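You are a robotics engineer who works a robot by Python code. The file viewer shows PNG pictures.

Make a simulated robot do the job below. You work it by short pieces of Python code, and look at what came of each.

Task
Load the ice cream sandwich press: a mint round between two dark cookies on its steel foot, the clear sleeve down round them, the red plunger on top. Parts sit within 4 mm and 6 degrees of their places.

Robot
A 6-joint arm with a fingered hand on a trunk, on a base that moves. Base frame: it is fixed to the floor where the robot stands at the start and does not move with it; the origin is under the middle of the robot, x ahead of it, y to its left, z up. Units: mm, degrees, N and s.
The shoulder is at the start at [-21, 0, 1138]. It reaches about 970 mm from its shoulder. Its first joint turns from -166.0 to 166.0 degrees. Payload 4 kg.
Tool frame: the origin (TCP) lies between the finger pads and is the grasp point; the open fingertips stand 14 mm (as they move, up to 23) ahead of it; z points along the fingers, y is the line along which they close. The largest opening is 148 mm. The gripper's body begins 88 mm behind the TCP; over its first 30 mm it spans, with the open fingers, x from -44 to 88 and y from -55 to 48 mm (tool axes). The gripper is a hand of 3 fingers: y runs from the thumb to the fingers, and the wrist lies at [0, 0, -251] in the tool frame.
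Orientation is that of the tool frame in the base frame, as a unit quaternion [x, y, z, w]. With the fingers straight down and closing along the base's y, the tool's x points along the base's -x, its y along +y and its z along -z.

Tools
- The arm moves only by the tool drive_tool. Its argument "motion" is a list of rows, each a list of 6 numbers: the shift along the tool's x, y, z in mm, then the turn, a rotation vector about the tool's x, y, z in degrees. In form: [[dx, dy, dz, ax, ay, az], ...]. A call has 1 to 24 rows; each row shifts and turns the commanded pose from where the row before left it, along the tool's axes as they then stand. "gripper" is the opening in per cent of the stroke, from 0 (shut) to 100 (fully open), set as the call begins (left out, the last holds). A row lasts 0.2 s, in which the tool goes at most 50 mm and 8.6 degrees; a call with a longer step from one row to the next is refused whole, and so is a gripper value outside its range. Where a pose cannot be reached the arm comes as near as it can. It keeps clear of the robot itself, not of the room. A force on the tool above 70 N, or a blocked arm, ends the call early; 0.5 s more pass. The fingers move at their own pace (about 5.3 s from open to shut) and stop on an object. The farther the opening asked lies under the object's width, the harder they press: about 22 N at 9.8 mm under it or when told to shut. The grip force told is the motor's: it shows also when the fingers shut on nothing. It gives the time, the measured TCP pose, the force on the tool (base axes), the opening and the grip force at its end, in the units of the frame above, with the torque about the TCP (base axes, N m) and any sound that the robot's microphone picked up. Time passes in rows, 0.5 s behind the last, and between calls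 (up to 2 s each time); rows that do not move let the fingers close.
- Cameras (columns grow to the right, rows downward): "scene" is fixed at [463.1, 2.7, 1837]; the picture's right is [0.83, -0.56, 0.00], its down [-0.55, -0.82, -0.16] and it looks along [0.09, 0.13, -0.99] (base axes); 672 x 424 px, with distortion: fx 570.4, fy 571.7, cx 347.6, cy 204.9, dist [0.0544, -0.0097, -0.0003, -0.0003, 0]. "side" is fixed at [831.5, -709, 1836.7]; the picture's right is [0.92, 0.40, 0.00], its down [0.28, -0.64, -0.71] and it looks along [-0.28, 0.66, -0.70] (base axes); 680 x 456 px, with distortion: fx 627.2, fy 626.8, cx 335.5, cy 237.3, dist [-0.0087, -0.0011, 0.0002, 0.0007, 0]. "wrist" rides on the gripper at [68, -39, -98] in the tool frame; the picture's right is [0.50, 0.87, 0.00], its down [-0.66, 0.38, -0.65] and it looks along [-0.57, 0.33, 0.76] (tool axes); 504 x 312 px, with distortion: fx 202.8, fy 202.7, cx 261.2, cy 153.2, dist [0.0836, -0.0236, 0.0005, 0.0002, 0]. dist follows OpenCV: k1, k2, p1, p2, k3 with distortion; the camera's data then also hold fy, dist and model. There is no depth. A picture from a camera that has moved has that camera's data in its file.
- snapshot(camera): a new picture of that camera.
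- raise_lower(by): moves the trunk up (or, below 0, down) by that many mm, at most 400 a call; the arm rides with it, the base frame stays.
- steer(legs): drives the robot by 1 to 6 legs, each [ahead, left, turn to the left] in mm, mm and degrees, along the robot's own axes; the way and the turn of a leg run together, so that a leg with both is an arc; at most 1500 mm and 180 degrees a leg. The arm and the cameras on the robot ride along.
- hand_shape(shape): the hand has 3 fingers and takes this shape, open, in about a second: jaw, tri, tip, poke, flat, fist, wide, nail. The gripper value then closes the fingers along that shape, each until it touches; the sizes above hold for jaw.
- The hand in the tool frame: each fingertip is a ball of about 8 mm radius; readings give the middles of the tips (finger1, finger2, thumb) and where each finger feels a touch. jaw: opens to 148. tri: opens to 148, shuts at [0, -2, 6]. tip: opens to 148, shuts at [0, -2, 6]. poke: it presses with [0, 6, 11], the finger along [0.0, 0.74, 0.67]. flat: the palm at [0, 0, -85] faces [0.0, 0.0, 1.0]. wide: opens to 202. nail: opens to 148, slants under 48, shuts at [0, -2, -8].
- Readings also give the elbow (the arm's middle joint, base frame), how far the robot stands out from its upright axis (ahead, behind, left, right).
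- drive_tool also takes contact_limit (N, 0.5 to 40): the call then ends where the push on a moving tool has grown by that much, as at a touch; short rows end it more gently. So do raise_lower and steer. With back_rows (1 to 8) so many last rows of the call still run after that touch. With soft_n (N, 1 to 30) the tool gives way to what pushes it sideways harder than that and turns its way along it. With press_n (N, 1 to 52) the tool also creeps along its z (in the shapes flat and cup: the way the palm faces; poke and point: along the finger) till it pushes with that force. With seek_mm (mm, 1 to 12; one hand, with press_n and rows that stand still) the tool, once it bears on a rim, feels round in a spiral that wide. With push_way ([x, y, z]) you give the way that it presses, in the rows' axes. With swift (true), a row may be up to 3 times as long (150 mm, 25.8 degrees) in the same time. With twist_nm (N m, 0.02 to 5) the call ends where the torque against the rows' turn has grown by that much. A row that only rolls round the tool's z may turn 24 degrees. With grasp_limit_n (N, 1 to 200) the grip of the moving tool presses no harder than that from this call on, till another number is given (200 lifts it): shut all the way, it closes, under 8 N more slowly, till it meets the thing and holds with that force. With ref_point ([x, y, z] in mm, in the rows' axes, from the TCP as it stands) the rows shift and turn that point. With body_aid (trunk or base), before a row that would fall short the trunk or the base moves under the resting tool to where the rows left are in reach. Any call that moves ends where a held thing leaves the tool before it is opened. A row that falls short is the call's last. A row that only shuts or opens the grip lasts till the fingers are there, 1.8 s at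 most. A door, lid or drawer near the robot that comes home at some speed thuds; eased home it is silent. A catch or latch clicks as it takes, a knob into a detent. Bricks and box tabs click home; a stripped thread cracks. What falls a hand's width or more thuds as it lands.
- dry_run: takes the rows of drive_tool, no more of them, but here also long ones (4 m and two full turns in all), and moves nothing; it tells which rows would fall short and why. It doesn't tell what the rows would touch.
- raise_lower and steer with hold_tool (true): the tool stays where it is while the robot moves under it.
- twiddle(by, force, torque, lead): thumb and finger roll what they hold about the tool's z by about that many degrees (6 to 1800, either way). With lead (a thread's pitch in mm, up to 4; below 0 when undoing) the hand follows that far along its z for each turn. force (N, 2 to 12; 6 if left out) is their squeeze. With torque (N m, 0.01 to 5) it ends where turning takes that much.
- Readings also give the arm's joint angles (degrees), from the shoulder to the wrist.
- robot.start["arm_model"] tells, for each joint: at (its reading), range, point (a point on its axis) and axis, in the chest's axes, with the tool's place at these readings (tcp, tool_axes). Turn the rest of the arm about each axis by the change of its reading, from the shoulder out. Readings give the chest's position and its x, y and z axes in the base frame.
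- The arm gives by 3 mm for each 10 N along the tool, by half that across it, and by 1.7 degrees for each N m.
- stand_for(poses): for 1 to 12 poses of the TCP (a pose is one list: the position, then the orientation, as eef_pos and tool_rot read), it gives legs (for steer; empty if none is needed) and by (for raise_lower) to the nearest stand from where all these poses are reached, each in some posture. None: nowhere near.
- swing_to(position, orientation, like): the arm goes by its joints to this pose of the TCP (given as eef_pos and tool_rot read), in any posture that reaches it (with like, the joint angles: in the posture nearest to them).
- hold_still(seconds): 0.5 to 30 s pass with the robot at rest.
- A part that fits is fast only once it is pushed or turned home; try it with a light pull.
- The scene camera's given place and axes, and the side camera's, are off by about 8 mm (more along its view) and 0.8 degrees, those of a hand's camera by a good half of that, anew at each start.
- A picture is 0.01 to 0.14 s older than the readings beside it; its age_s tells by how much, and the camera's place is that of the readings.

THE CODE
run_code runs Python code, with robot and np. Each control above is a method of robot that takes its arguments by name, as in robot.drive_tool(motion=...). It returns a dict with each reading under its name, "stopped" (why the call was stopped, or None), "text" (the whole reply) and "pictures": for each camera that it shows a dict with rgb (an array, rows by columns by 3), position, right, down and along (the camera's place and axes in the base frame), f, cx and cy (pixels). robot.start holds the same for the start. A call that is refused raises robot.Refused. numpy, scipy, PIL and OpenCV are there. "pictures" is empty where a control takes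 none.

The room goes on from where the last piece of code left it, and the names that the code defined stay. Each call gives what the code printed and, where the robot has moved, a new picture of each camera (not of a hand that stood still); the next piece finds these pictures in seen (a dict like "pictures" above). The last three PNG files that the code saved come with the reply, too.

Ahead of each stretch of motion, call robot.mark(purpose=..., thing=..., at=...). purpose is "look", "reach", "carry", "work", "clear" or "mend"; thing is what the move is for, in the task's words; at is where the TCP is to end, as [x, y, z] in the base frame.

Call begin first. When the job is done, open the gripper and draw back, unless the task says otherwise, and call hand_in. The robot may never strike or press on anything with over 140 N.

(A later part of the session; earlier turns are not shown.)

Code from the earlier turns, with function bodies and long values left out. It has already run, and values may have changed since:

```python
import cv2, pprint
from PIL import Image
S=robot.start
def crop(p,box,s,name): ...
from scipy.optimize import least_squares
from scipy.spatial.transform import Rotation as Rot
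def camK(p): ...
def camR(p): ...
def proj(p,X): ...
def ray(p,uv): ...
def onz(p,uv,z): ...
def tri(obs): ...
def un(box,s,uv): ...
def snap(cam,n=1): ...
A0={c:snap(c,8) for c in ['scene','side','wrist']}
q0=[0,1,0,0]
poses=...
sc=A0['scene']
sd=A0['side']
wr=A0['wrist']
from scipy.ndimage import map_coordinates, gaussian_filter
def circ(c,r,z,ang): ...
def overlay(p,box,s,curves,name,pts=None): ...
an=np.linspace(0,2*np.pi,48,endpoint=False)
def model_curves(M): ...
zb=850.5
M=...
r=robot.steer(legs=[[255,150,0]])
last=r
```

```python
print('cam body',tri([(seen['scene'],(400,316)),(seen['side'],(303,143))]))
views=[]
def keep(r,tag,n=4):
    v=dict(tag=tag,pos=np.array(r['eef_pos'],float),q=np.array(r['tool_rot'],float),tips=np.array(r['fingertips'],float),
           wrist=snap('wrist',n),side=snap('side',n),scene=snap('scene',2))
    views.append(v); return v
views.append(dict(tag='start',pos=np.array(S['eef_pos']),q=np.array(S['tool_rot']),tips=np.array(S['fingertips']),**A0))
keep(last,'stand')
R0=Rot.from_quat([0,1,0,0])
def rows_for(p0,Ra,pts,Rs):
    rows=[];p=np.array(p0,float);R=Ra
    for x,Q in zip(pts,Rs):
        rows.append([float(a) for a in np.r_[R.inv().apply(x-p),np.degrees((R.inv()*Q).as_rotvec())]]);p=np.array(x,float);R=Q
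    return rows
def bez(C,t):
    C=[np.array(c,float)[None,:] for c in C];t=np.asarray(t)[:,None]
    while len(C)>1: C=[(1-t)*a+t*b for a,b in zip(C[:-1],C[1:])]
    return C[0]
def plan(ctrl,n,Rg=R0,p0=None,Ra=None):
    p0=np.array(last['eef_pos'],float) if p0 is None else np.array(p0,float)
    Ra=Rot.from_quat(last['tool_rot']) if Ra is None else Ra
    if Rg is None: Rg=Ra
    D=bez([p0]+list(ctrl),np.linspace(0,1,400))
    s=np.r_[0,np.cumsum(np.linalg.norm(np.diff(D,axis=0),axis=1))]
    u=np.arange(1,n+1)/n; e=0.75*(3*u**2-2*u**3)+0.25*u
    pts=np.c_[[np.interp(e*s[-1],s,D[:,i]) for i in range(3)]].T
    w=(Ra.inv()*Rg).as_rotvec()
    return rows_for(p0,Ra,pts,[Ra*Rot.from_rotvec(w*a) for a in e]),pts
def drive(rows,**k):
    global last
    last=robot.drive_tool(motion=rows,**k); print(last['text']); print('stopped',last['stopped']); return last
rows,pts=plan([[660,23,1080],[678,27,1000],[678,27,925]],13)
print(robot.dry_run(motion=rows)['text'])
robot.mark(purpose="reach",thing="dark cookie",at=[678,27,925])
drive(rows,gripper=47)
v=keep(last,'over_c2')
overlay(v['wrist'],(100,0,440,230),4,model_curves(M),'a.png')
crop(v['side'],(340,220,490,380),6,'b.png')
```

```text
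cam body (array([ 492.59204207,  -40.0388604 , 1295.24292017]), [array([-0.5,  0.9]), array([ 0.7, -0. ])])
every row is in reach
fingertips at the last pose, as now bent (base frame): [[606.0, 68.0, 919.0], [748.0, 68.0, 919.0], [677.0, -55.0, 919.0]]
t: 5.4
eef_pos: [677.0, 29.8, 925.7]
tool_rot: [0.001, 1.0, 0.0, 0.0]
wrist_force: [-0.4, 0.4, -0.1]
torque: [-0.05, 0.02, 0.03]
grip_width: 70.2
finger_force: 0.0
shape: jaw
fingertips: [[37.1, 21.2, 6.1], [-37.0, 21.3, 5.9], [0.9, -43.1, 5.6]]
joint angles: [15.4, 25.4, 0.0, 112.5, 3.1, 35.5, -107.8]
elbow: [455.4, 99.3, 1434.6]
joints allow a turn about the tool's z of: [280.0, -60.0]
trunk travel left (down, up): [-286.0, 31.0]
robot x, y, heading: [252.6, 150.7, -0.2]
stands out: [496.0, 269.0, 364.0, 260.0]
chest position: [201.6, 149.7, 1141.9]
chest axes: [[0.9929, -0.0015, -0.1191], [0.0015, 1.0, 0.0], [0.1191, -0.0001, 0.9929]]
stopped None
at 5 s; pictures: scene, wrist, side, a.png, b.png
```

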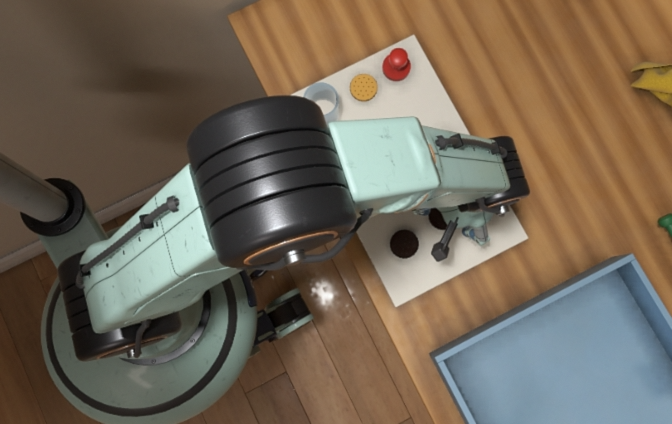

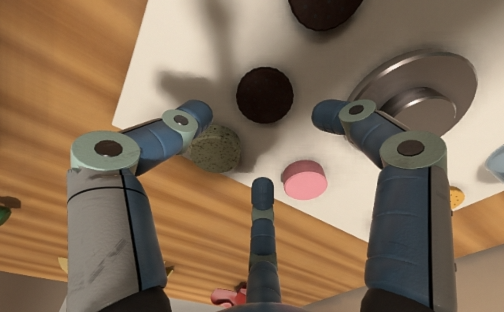

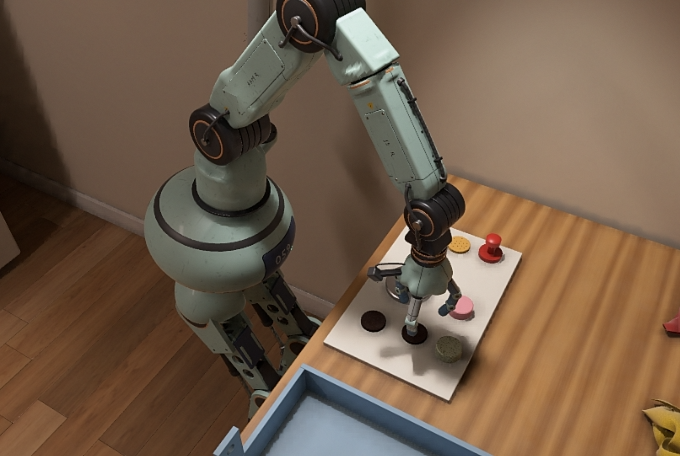

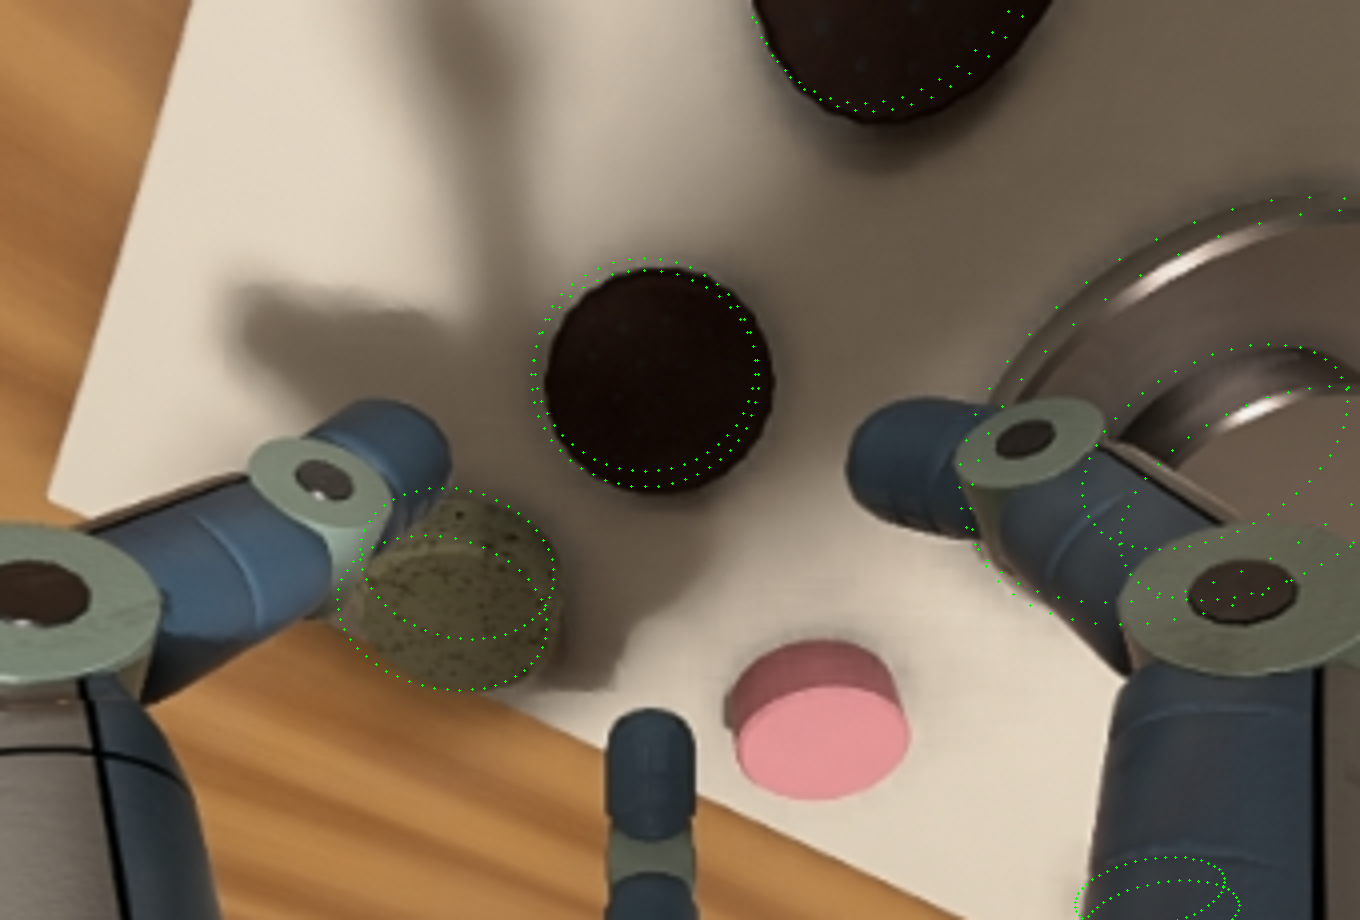

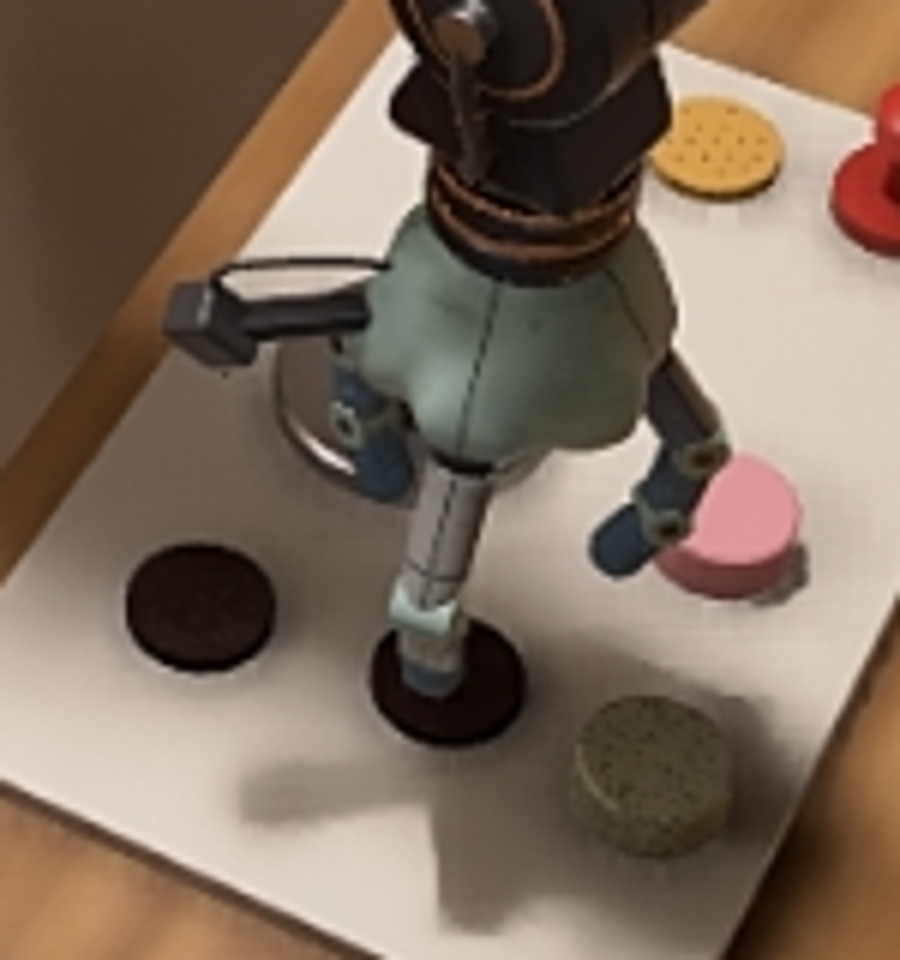

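```python
s_=robot.snapshot(camera='wrist'); print(s_['text'])
for v in views:
    R=Rot.from_quat(v['q']); print(v['tag'],R.inv().apply(v['wrist']['position']-v['pos']).round(2), R.inv().apply(camR(v['wrist'])).round(4).tolist())
def adj(p,d):
    q=dict(p);R=camR(p)
    q['position']=np.array(p['position'])+np.array(d[:3])@R
    R2=Rot.from_rotvec(np.radians(d[3:6])).as_matrix()@R
    q['right'],q['down'],q['along']=R2; return q
def tipcurves(v,p,r=8):
    R=Rot.from_quat(v['q']);out=[]
    for t in v['tips']:
        c=v['pos']+R.apply(t);d=c-p['position'];L=np.linalg.norm(d);d/=L
        a=np.cross(d,[0,0,1.]);a/=np.linalg.norm(a);b=np.cross(d,a)
        out.append(c-d*r*r/L+r*np.sqrt(1-r*r/L/L)*(np.outer(np.cos(an),a)+np.outer(np.sin(an),b)))
    return out
v=views[-1]
overlay(v['wrist'],(160,80,370,220),6,tipcurves(v,v['wrist']),'a.png')
overlay(v['side'],(380,270,480,350),10,tipcurves(v,v['side']),'b.png')
v=views[1]
overlay(v['wrist'],(70,40,460,250),3,tipcurves(v,v['wrist']),'c.png')
```

```text
taken
start [ 66.7 -39.5 -97.6] [[0.4991, 0.8666, -0.0004], [-0.6551, 0.377, -0.6548], [-0.5673, 0.327, 0.7558]]
stand [ 67.23 -37.33 -97.5 ] [[0.5015, 0.8652, -0.0001], [-0.6547, 0.3794, -0.6538], [-0.5657, 0.3279, 0.7566]]
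over_c2 [ 66.72 -41.53 -96.4 ] [[0.5004, 0.8658, -0.0], [-0.6552, 0.3787, -0.6537], [-0.5659, 0.3271, 0.7568]]
at 5 s; pictures: a.png, b.png, c.png
```

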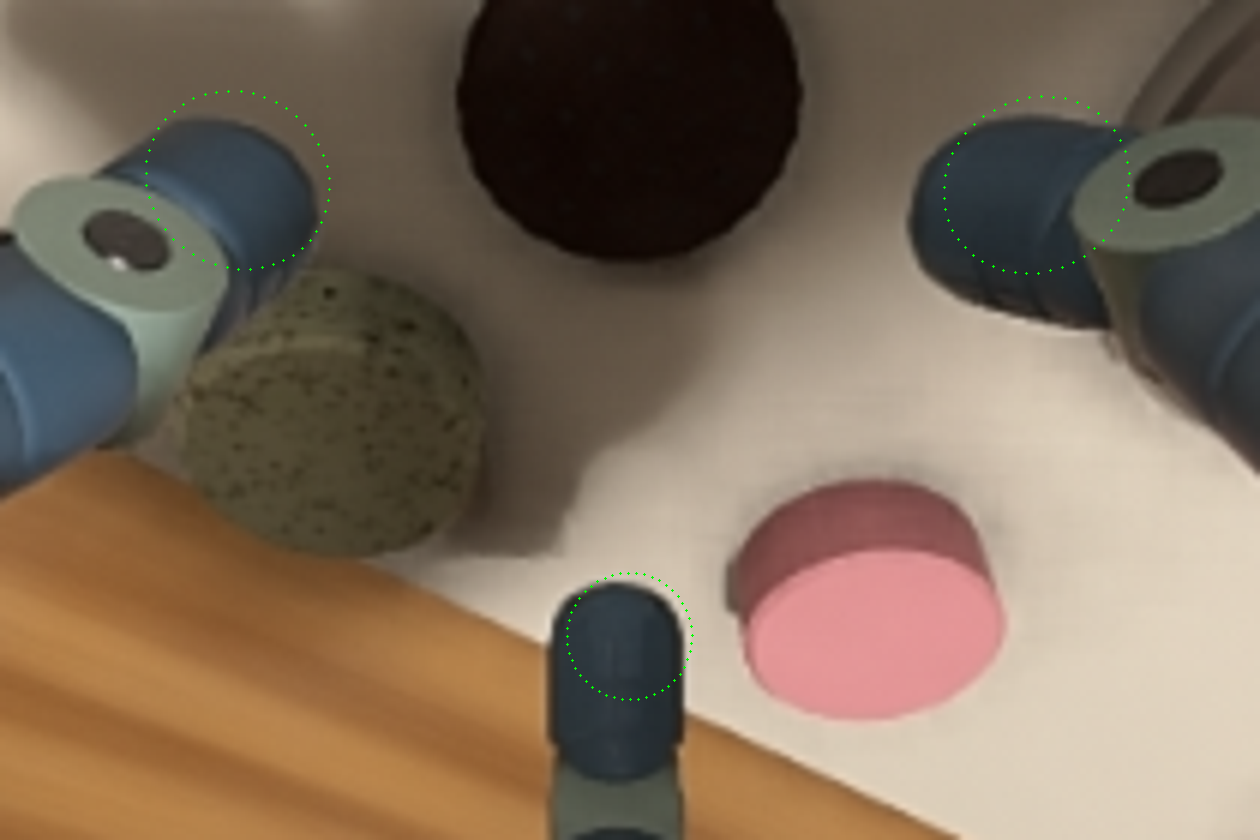

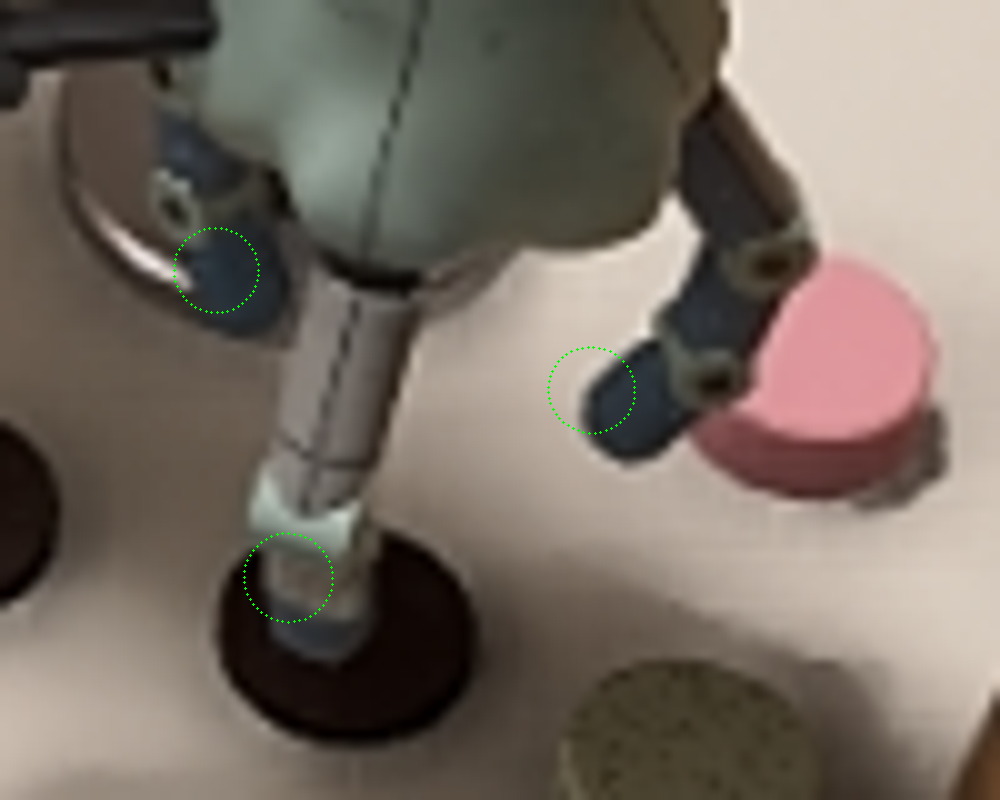

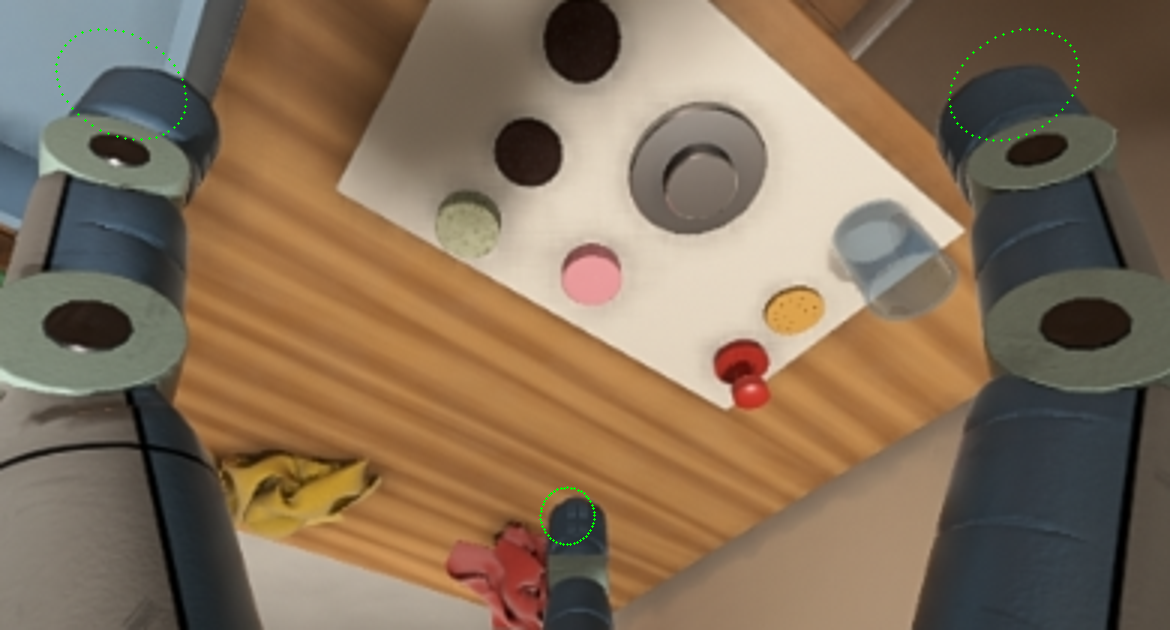

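```python
print(s_.keys())
print(last['pictures']['wrist']['position'], views[-1]['wrist']['position'], seen['wrist']['position'])
for i in range(3): print(robot.snapshot(camera='wrist')['pictures']['wrist']['position'])
d=robot.dry_run(motion=[[0,0,0,0,0,0]]); print(d)
```

```text
dict_keys(['stopped', 'text', 'taken', 'pictures'])
Traceback (most recent call last):
  File "code8", line 3, in <module>
    print(last['pictures']['wrist']['position'], views[-1]['wrist']['position'], seen['wrist']['position'])
          ~~~~~~~~~~~~~~~~^^^^^^^^^
KeyError: 'wrist'
at 5 s; pictures: none, as the robot has not moved
```

```python
print(views[-1]['wrist']['position'], seen['wrist']['position'])
for i in range(3): print(robot.snapshot(camera='wrist')['pictures']['wrist']['position'])
d=robot.dry_run(motion=[[0,0,0,0,0,0]]); print(d)
last=robot.hold_still(seconds=0.5); print(last['text'])
print(robot.snapshot(camera='wrist')['pictures']['wrist']['position'])
```

```text
[ 610.2  -11.6 1022.1] [ 610.2  -11.6 1022.1]
[ 610.2  -11.6 1022.1]
[ 610.2  -11.6 1022.1]
[ 610.2  -11.6 1022.1]
{'stopped': None, 'text': 'every row is in reach\nfingertips at the last pose, as now bent (base frame): [[640.0, 48.0, 919.0], [714.0, 48.0, 919.0], [677.0, -16.0, 919.0]]', 'every row is in reach': '', 'fingertips at the last pose, as now bent (base frame)': [[640.0, 48.0, 919.0], [714.0, 48.0, 919.0], [677.0, -16.0, 919.0]], 'pictures': {}}
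t: 5.9
eef_pos: [677.0, 29.7, 925.9]
tool_rot: [0.001, 1.0, 0.0, 0.0]
wrist_force: [0.2, -0.2, 0.3]
mean force: [-0.11, 0.4, -0.3]
torque: [0.0, 0.0, -0.01]
grip_width: 70.2
finger_force: 0.1
shape: jaw
fingertips: [[37.1, 21.2, 6.1], [-37.0, 21.3, 5.9], [0.9, -43.1, 5.6]]
joint angles: [15.4, 25.4, 0.0, 112.5, 3.1, 35.5, -107.8]
elbow: [455.4, 99.3, 1434.6]
trunk travel left (down, up): [-286.0, 31.0]
robot x, y, heading: [252.6, 150.7, -0.2]
stands out: [496.0, 269.0, 364.0, 260.0]
chest position: [201.6, 149.7, 1141.9]
chest axes: [[0.9929, -0.0015, -0.1192], [0.0015, 1.0, 0.0], [0.1192, -0.0002, 0.9929]]
[ 610.1  -11.7 1022.3]
at 6 s; pictures: scene, wrist, side
```

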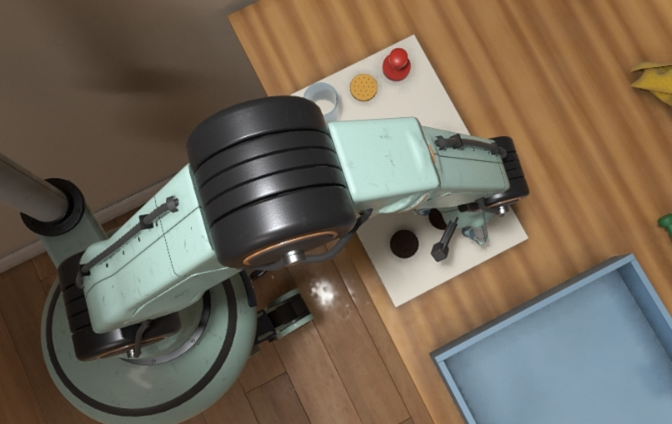

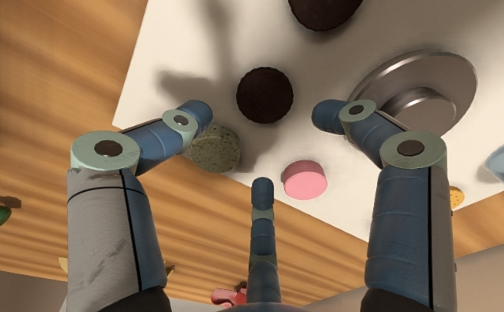

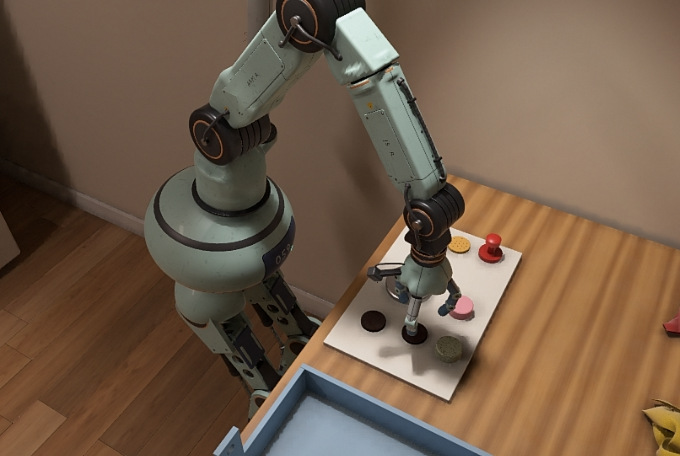

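```python
import copy
# parameters
par=dict(wm=np.zeros(6),scene=np.zeros(6),side=np.zeros(6),zb=np.array([850.5]),
 c1=np.array([594.4,24.]),c2=np.array([678,27.]),crack=np.array([693,295.]),mint=np.array([749,11.]),pink=np.array([743,119.]),
 foot=np.array([630.3,141.7]),sleeve=np.array([606,297.]),plunger=np.array([763,292.]),
 ck=np.array([24.3,7.]),ice=np.array([24.5,20.]),fb=np.array([49.,10.]),ft=np.array([25.,29.]),sl=np.array([29.,74.]),pl=np.array([25.,9.]),
 board=np.array([674.3,135.5,-6.5,129.,208.]),bias=np.zeros(3))
sig=dict(wm=np.array([2.5,2.5,3,.4,.4,.4]),scene=np.array([6,6,10,.7,.7,.7]),side=np.array([6,6,10,.7,.7,.7]),bias=np.full(3,.3))
for i in range(len(views)): par['v%d'%i]=np.zeros(6); sig['v%d'%i]=np.array([1,1,1,.1,.1,.1])
def camof(par,i,c):
    p=views[i][c]
    return adj(p,par['wm']+par['v%d'%i]) if c=='wrist' else adj(p,par[c])
def cyl(par,n):
    zb=par['zb'][0]
    if n in('c1','c2','crack'): return par[n],par['ck'][0],zb,zb+par['ck'][1]
    if n in('mint','pink'): return par[n],par['ice'][0],zb,zb+par['ice'][1]
    if n=='fb': return par['foot'],par['fb'][0],zb,zb+par['fb'][1]
    if n=='ft': return par['foot'],par['ft'][0],zb+par['fb'][1],zb+par['ft'][1]
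    if n=='sleeve': return par[n],par['sl'][0],zb,zb+par['sl'][1]
    if n=='plunger': return par[n],par['pl'][0],zb,zb+par['pl'][1]
def feat(par,n,part,t):
    if n=='board':
        cx,cy,a,w,h=par['board'];a=np.radians(a);ex=np.array([np.cos(a),np.sin(a)]);ey=np.array([-ex[1],ex[0]])
        u,v_={0:(0*t+w,t*h),1:(-t*w,0*t+h),2:(0*t-w,-t*h),3:(t*w,0*t-h)}[part]
        return np.c_[np.array([cx,cy])+np.outer(u,ex)+np.outer(v_,ey),np.full(len(t),par['zb'][0])]
    c,r,z0,z1=cyl(par,n)
    return circ(c,r,z0 if part=='bot' else z1,t)
def edge_search(img,uv,nrm,rad,thr=6,sign=0):
    s=np.arange(-rad-1,rad+1.01,.125)
    Pp=uv[:,None,:]+s[None,:,None]*nrm[:,None,:]
    prof=np.stack([map_coordinates(img[...,k],[Pp[...,1],Pp[...,0]],order=3,mode='nearest') for k in range(3)],-1)
    from scipy.ndimage import gaussian_filter1d
    g3=gaussian_filter1d(prof,4,axis=1,order=1,mode='nearest')*8
    g=np.linalg.norm(g3,axis=2)/1.73
    if sign: g=g*(np.sign(g3.sum(2))==sign)
    g[:,:8]=0;g[:,-8:]=0
    k=g.argmax(1);ok=(g.max(1)>thr)&(k>8)&(k<len(s)-9)
    H,W=img.shape[:2]
    ok&=(uv[:,0]>3)&(uv[:,0]<W-4)&(uv[:,1]>3)&(uv[:,1]<H-4)
    return uv+s[k][:,None]*nrm,ok
def fingermask(v):
    im=v['wrist']['rgb'];m=np.zeros(im.shape[:2],np.uint8)
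    for poly in v.get('mask',[]): cv2.fillPoly(m,[np.array(poly,np.int32)],1)
    return m
openmask=[[(55,312),(55,140),(85,58),(145,58),(140,170),(175,312)],[(355,312),(380,140),(378,58),(440,58),(478,140),(478,312)],[(242,312),(248,201),(276,201),(286,312)]]
views[0]['mask']=openmask;views[1]['mask']=openmask
mask47=[[(60,312),(62,130),(160,105),(195,95),(218,108),(214,135),(185,160),(150,182),(175,312)],[(355,312),(375,168),(335,138),(306,128),(310,96),(380,94),(410,125),(450,130),(465,312)],[(242,312),(247,173),(278,173),(286,312)]]
views[2]['mask']=mask47
allobj=['c1','c2','crack','mint','pink','fb','ft','sleeve','plunger','board']
use=[(0,'scene',allobj),(0,'side',allobj),(0,'wrist',allobj),(1,'wrist',allobj),(2,'wrist',allobj)]
def extract(par,use,rad):
    obs=[]
    for i,c,objs in use:
        p=camof(par,i,c);img=np.asarray(p['rgb'],float);m=fingermask(views[i]) if c=='wrist' else None
        for n in objs:
            if n=='board': parts=[(k,np.linspace(-.95,.95,30)) for k in range(4)]
            else:
                ce,r,z0,z1=cyl(par,n);dv=p['position'][:2]-ce;a0=np.arctan2(dv[1],dv[0]);L=np.linalg.norm(dv)
                h=np.arccos(min(1,r/L))
                aa=np.linspace(-np.pi,np.pi,40,endpoint=False)
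                fr=a0+aa[np.abs(aa)<h-.05];bk=a0+aa[np.abs(aa)>h+.05];fr2=a0+aa[np.abs(aa)<h-.5]
                parts=[('bot',fr),('top',bk)]
                if n=='ft': parts=[('top',bk)] if c=='scene' else [('bot',fr2)]
                if n in('pink','mint') and L/(p['position'][2]-z1)>.6: parts.append(('topf',fr2))
            for part,t in parts:
                if len(t)==0: continue
                X=feat(par,n,part,t)
                Y=(X-p['position'])@camR(p).T; fv=(Y[:,2]>10)&(np.hypot(Y[:,0],Y[:,1])<1.6*Y[:,2])
                uv=proj(p,X);tg=proj(p,feat(par,n,part,t+1e-4))-uv;tg/=np.linalg.norm(tg,axis=1)[:,None]
                nr=np.c_[-tg[:,1],tg[:,0]]
                e,ok=edge_search(img,uv,nr,rad); ok&=fv
                if m is not None:
                    ok&=m[np.clip(uv[:,1].astype(int),0,311),np.clip(uv[:,0].astype(int),0,503)]==0
                if ok.sum(): obs.append((i,c,n,part,t[ok],e[ok],nr[ok]))
    return obs
CAMOFF=np.array([67.6,-39.0,-97.7])
def tcp_of(par,i):
    p=adj(views[i]['wrist'],par['v%d'%i]); return p['position']-Rot.from_quat(views[i]['q']).apply(CAMOFF)
def ideal_tips(w): 
    r=w/2+8; return np.array([[r*.866,r*.5,6],[-r*.866,r*.5,6],[0,-r,6]])
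ptobs=[(2,'side',1,70.2,un((380,270),10,(628,416)),.5),(2,'side',0,70.2,un((380,270),10,(251,293)),.7),(2,'side',2,70.2,un((380,270),10,(320,612)),.7),
       (2,'wrist',1,70.2,un((160,80),6,(616,647)),1.5),(2,'wrist',0,70.2,un((160,80),6,(1008,212)),2.),(2,'wrist',2,70.2,un((160,80),6,(220,215)),2.)]
extra=[]
def solve(par,obs,free=None):
    keys=list(par.keys()) if free is None else free
    x0=np.concatenate([par[k] for k in keys]);ix=np.cumsum([0]+[len(par[k]) for k in keys])
    def unp(x):
        q=dict(par)
        for j,k in enumerate(keys): q[k]=x[ix[j]:ix[j+1]]
        return q
    def f(x):
        q=unp(x);cams={};out=[]
        for i,c,n,part,t,e,nr in obs:
            if (i,c) not in cams: cams[i,c]=camof(q,i,c)
            b=q['bias'][['scene','side','wrist'].index(c)]*(-1 if n=='board' else 0 if part=='topf' else 1 if n in('c1','c2') else .5)
            z=(((proj(cams[i,c],feat(q,n,part,t))-e)*nr).sum(1)+b)/.3
            out.append(np.sign(z)*np.sqrt(np.log1p(z*z))*.6)
        for i,c,k,w,uv,s in ptobs:
            X=tcp_of(q,i)+Rot.from_quat(views[i]['q']).apply(ideal_tips(w)[k])
            out.append((proj(camof(q,i,c),X)[0]-uv)/s)
        for k in sig: out.append(q[k]/sig[k])
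        for g in extra: out.append(np.atleast_1d(g(q)))
        return np.concatenate(out)
    r=least_squares(f,x0,max_nfev=25)
    C=np.linalg.pinv(r.jac.T@r.jac)
    return unp(r.x),unp(np.sqrt(np.diag(C))),r.cost
import time;t0=time.time()
for rad in (4,2,1.5):
    obs=extract(par,use,rad);par,sd_,cost=solve(par,obs);print(cost,sum(len(o[4]) for o in obs),time.time()-t0)
for k in par: print(k,par[k].round(2),sd_[k].round(2))
def show(i,c,box,s,name,objs=allobj,more=[]):
    cs=list(more)
    for n in objs:
        if n=='board': cs+=[feat(par,n,k,np.linspace(-1,1,40)) for k in range(4)]
        else: cs+=[feat(par,n,'top',an),feat(par,n,'bot',an)]
    overlay(camof(par,i,c),box,s,cs,name)
show(2,'wrist',(100,0,504,230),4,'a.png');show(0,'side',(350,190,520,375),6,'b.png');show(1,'wrist',(170,10,410,190),6,'c.png')
```

```text
250.89482966449987 1952 10.36605191230774
156.26456112475128 1960 18.314648151397705
137.3332657491313 1953 25.164195775985718
wm [-0.35 -2.96 -5.2  -0.1  -0.06 -0.12] [0.66 0.58 1.04 0.09 0.13 0.15]
scene [-4.02 -0.03  1.95  0.1  -0.01  0.53] [3.04 3.04 2.46 0.17 0.18 0.18]
side [ 4.93  3.05  3.3  -0.26  0.45 -0.23] [3.07 2.33 3.28 0.1  0.15 0.14]
zb [851.56] [1.37]
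c1 [589.8   24.12] [0.9  1.02]
c2 [673.21  27.96] [0.98 1.07]
crack [686.55 296.03] [1.39 1.53]
mint [745.53  12.52] [1.08 1.15]
pink [738.28 120.26] [1.15 1.24]
foot [624.53 142.1 ] [1.04 1.18]
sleeve [599.69 297.17] [1.31 1.5 ]
plunger [756.58 295.13] [1.49 1.59]
ck [24.69  8.38] [0.12 0.29]
ice [24.78 20.04] [0.11 0.24]
fb [49.91 10.31] [0.22 0.41]
ft [24.2  26.52] [0.29 1.96]
sl [29.58 74.43] [0.23 0.69]
pl [24.62 12.73] [0.23 0.75]
board [668.82 136.74  -6.24 128.81 208.49] [1.08 1.23 0.18 0.39 0.62]
bias [-0.2  -0.34 -0.29] [0.07 0.06 0.05]
v0 [ 0.56  0.12  0.43 -0.04 -0.08  0.01] [0.88 0.82 0.87 0.08 0.08 0.07]
v1 [-0.84 -0.37 -0.42  0.    0.07 -0.02] [0.73 0.77 0.66 0.08 0.07 0.07]
v2 [ 0.22  0.26 -0.14  0.03 -0.    0.  ] [0.8  0.73 0.87 0.08 0.07 0.07]
at 6 s; pictures: a.png, b.png, c.png
```

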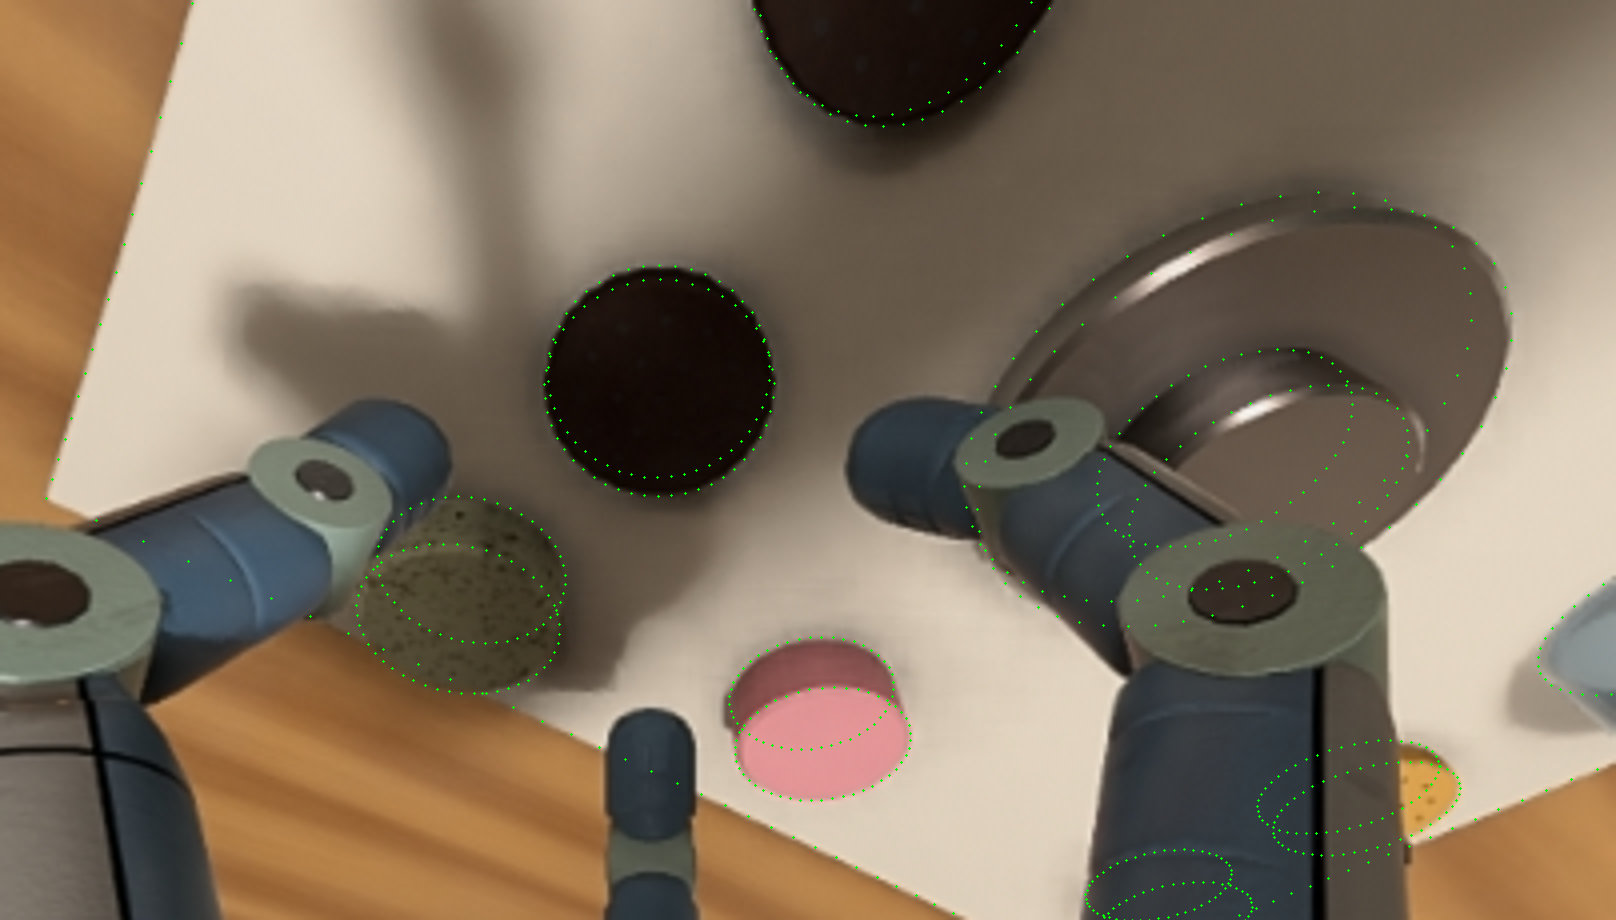

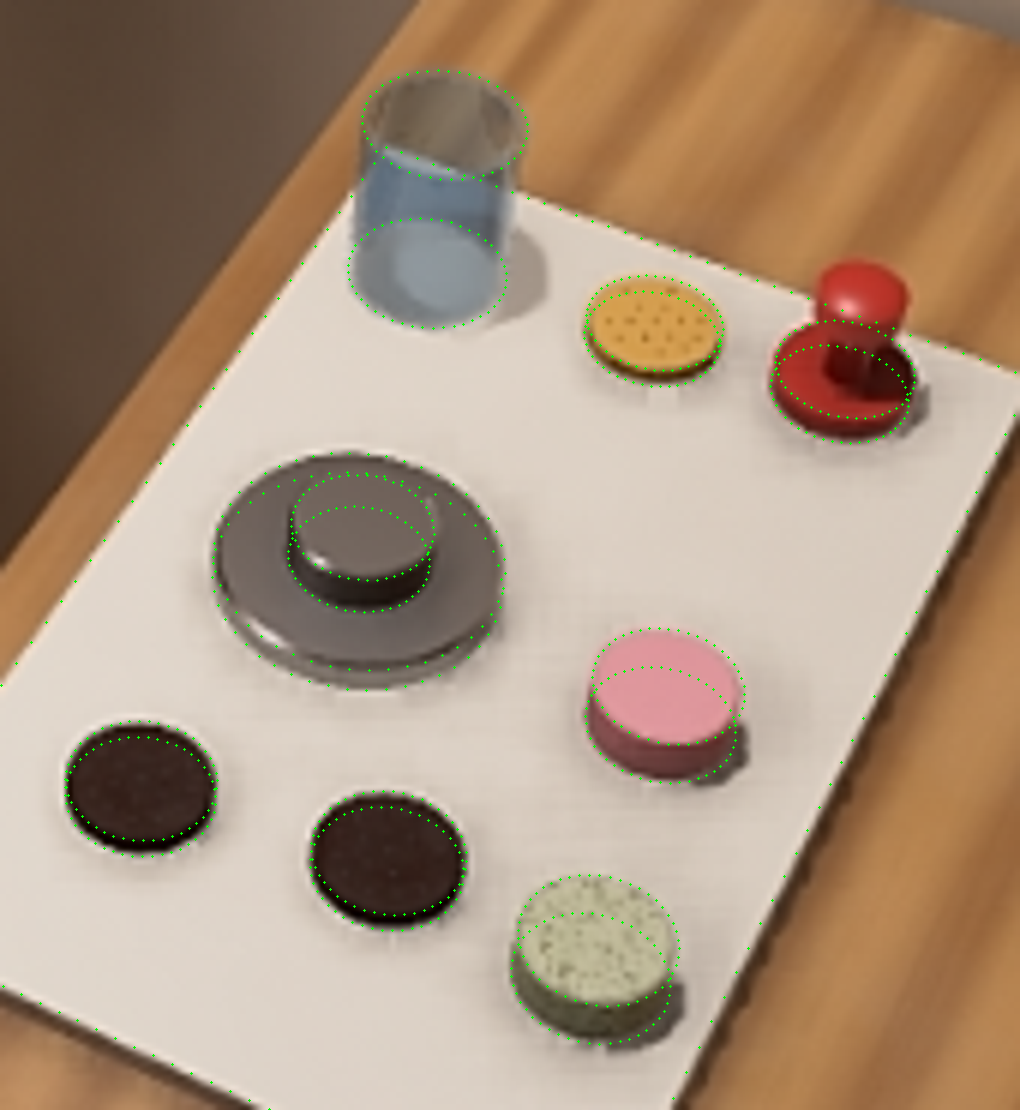

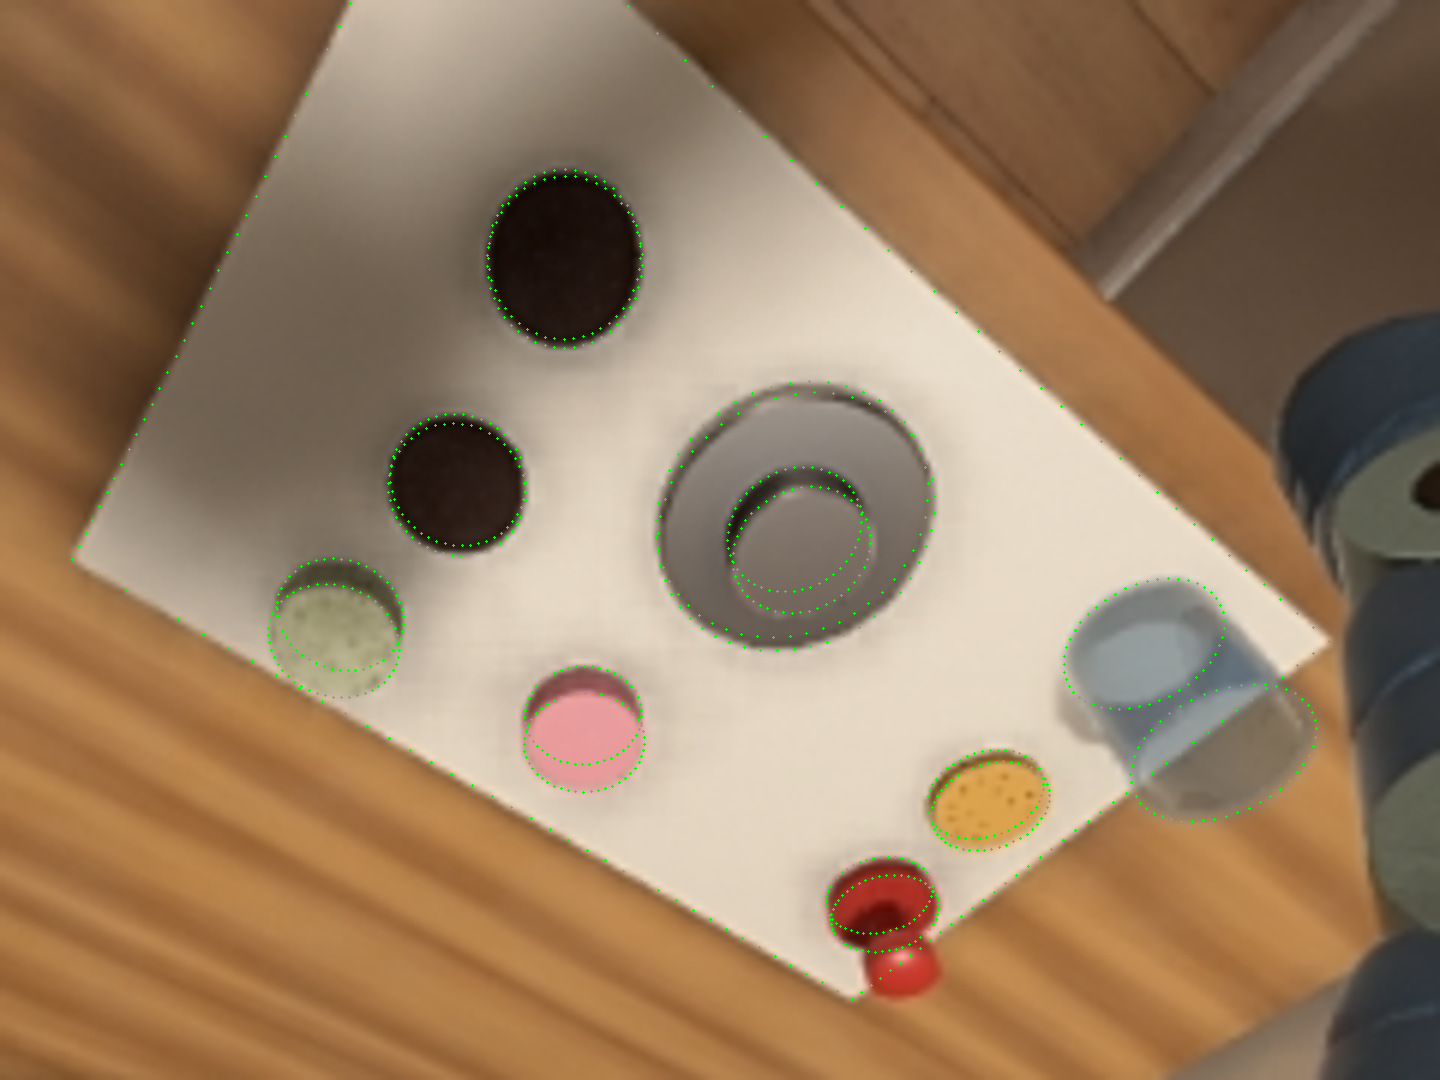

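```python
cur=tcp_of(par,2);print(cur)
def go(ctrl,n,**k):
    global cur
    rows,pts=plan(ctrl,n,Rg=R0,p0=cur,Ra=R0)
    r=drive(rows,**k);cur=np.array(ctrl[-1],float);return r
c=par['c2']
robot.mark(purpose="reach",thing="dark cookie",at=[c[0],c[1],866])
go([[c[0],c[1],905],[c[0],c[1],872]],5,gripper=43)
drive([[0,0,1.2,0,0,0]]*9,contact_limit=2)
v=keep(last,'at_c2');print(v['wrist']['position']-R0.apply(CAMOFF))
print(robot.dry_run(motion=[[0,0,0,0,0,0]])['text'])
crop(v['wrist'],(130,50,400,240),5,'a.png');crop(v['side'],(370,280,480,370),9,'b.png')
```

```text
[677.85585204  27.51155453 924.6726195 ]
t: 7.2
eef_pos: [670.2, 28.1, 871.9]
tool_rot: [0.001, 1.0, 0.0, 0.0]
wrist_force: [-0.2, -0.1, 0.1]
torque: [-0.02, -0.01, -0.01]
grip_width: 64.2
finger_force: 0.2
shape: jaw
fingertips: [[34.0, 19.2, 5.0], [-33.7, 19.1, 4.9], [-0.6, -40.0, 4.9]]
joint angles: [15.5, 31.3, 0.0, 113.9, 3.9, 28.2, -108.8]
elbow: [485.2, 87.5, 1407.6]
joints allow a turn about the tool's z of: [280.0, -60.0]
trunk travel left (down, up): [-286.0, 31.0]
robot x, y, heading: [252.6, 150.7, -0.2]
stands out: [489.0, 269.0, 364.0, 260.0]
chest position: [201.6, 149.6, 1141.9]
chest axes: [[0.9929, -0.0015, -0.1192], [0.0015, 1.0, 0.0001], [0.1192, -0.0002, 0.9929]]
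stopped None
t: 9.1
eef_pos: [671.4, 27.8, 866.3]
tool_rot: [0.001, 1.0, 0.0, 0.0]
wrist_force: [-0.6, -0.4, 1.3]
torque: [0.03, -0.01, 0.0]
grip_width: 64.3
finger_force: 0.1
shape: jaw
fingertips: [[34.3, 20.4, 4.7], [-33.7, 19.1, 4.9], [-0.6, -40.0, 4.9]]
joint angles: [15.3, 32.1, 0.0, 113.7, 3.9, 27.7, -108.6]
elbow: [487.9, 86.9, 1406.1]
joints allow a turn about the tool's z of: [280.0, -60.0]
trunk travel left (down, up): [-286.0, 31.0]
robot x, y, heading: [252.6, 150.7, -0.2]
stands out: [491.0, 269.0, 364.0, 260.0]
chest position: [201.5, 149.7, 1141.8]
chest axes: [[0.9929, -0.0015, -0.1192], [0.0015, 1.0, 0.0], [0.1192, -0.0002, 0.9929]]
stopped in row 7: the force on the tool changed by as much as was asked; the commanded pose now lies on the row's line, as far along as the tool got
stopped stopped in row 7: the force on the tool changed by as much as was asked; the commanded pose now lies on the row's line, as far along as the tool got
[673.5  28.5 867.2]
every row is in reach
fingertips at the last pose, as now bent (base frame): [[638.0, 48.0, 862.0], [706.0, 47.0, 862.0], [672.0, -12.0, 861.0]]
at 9 s; pictures: scene, wrist, side, a.png, b.png
```

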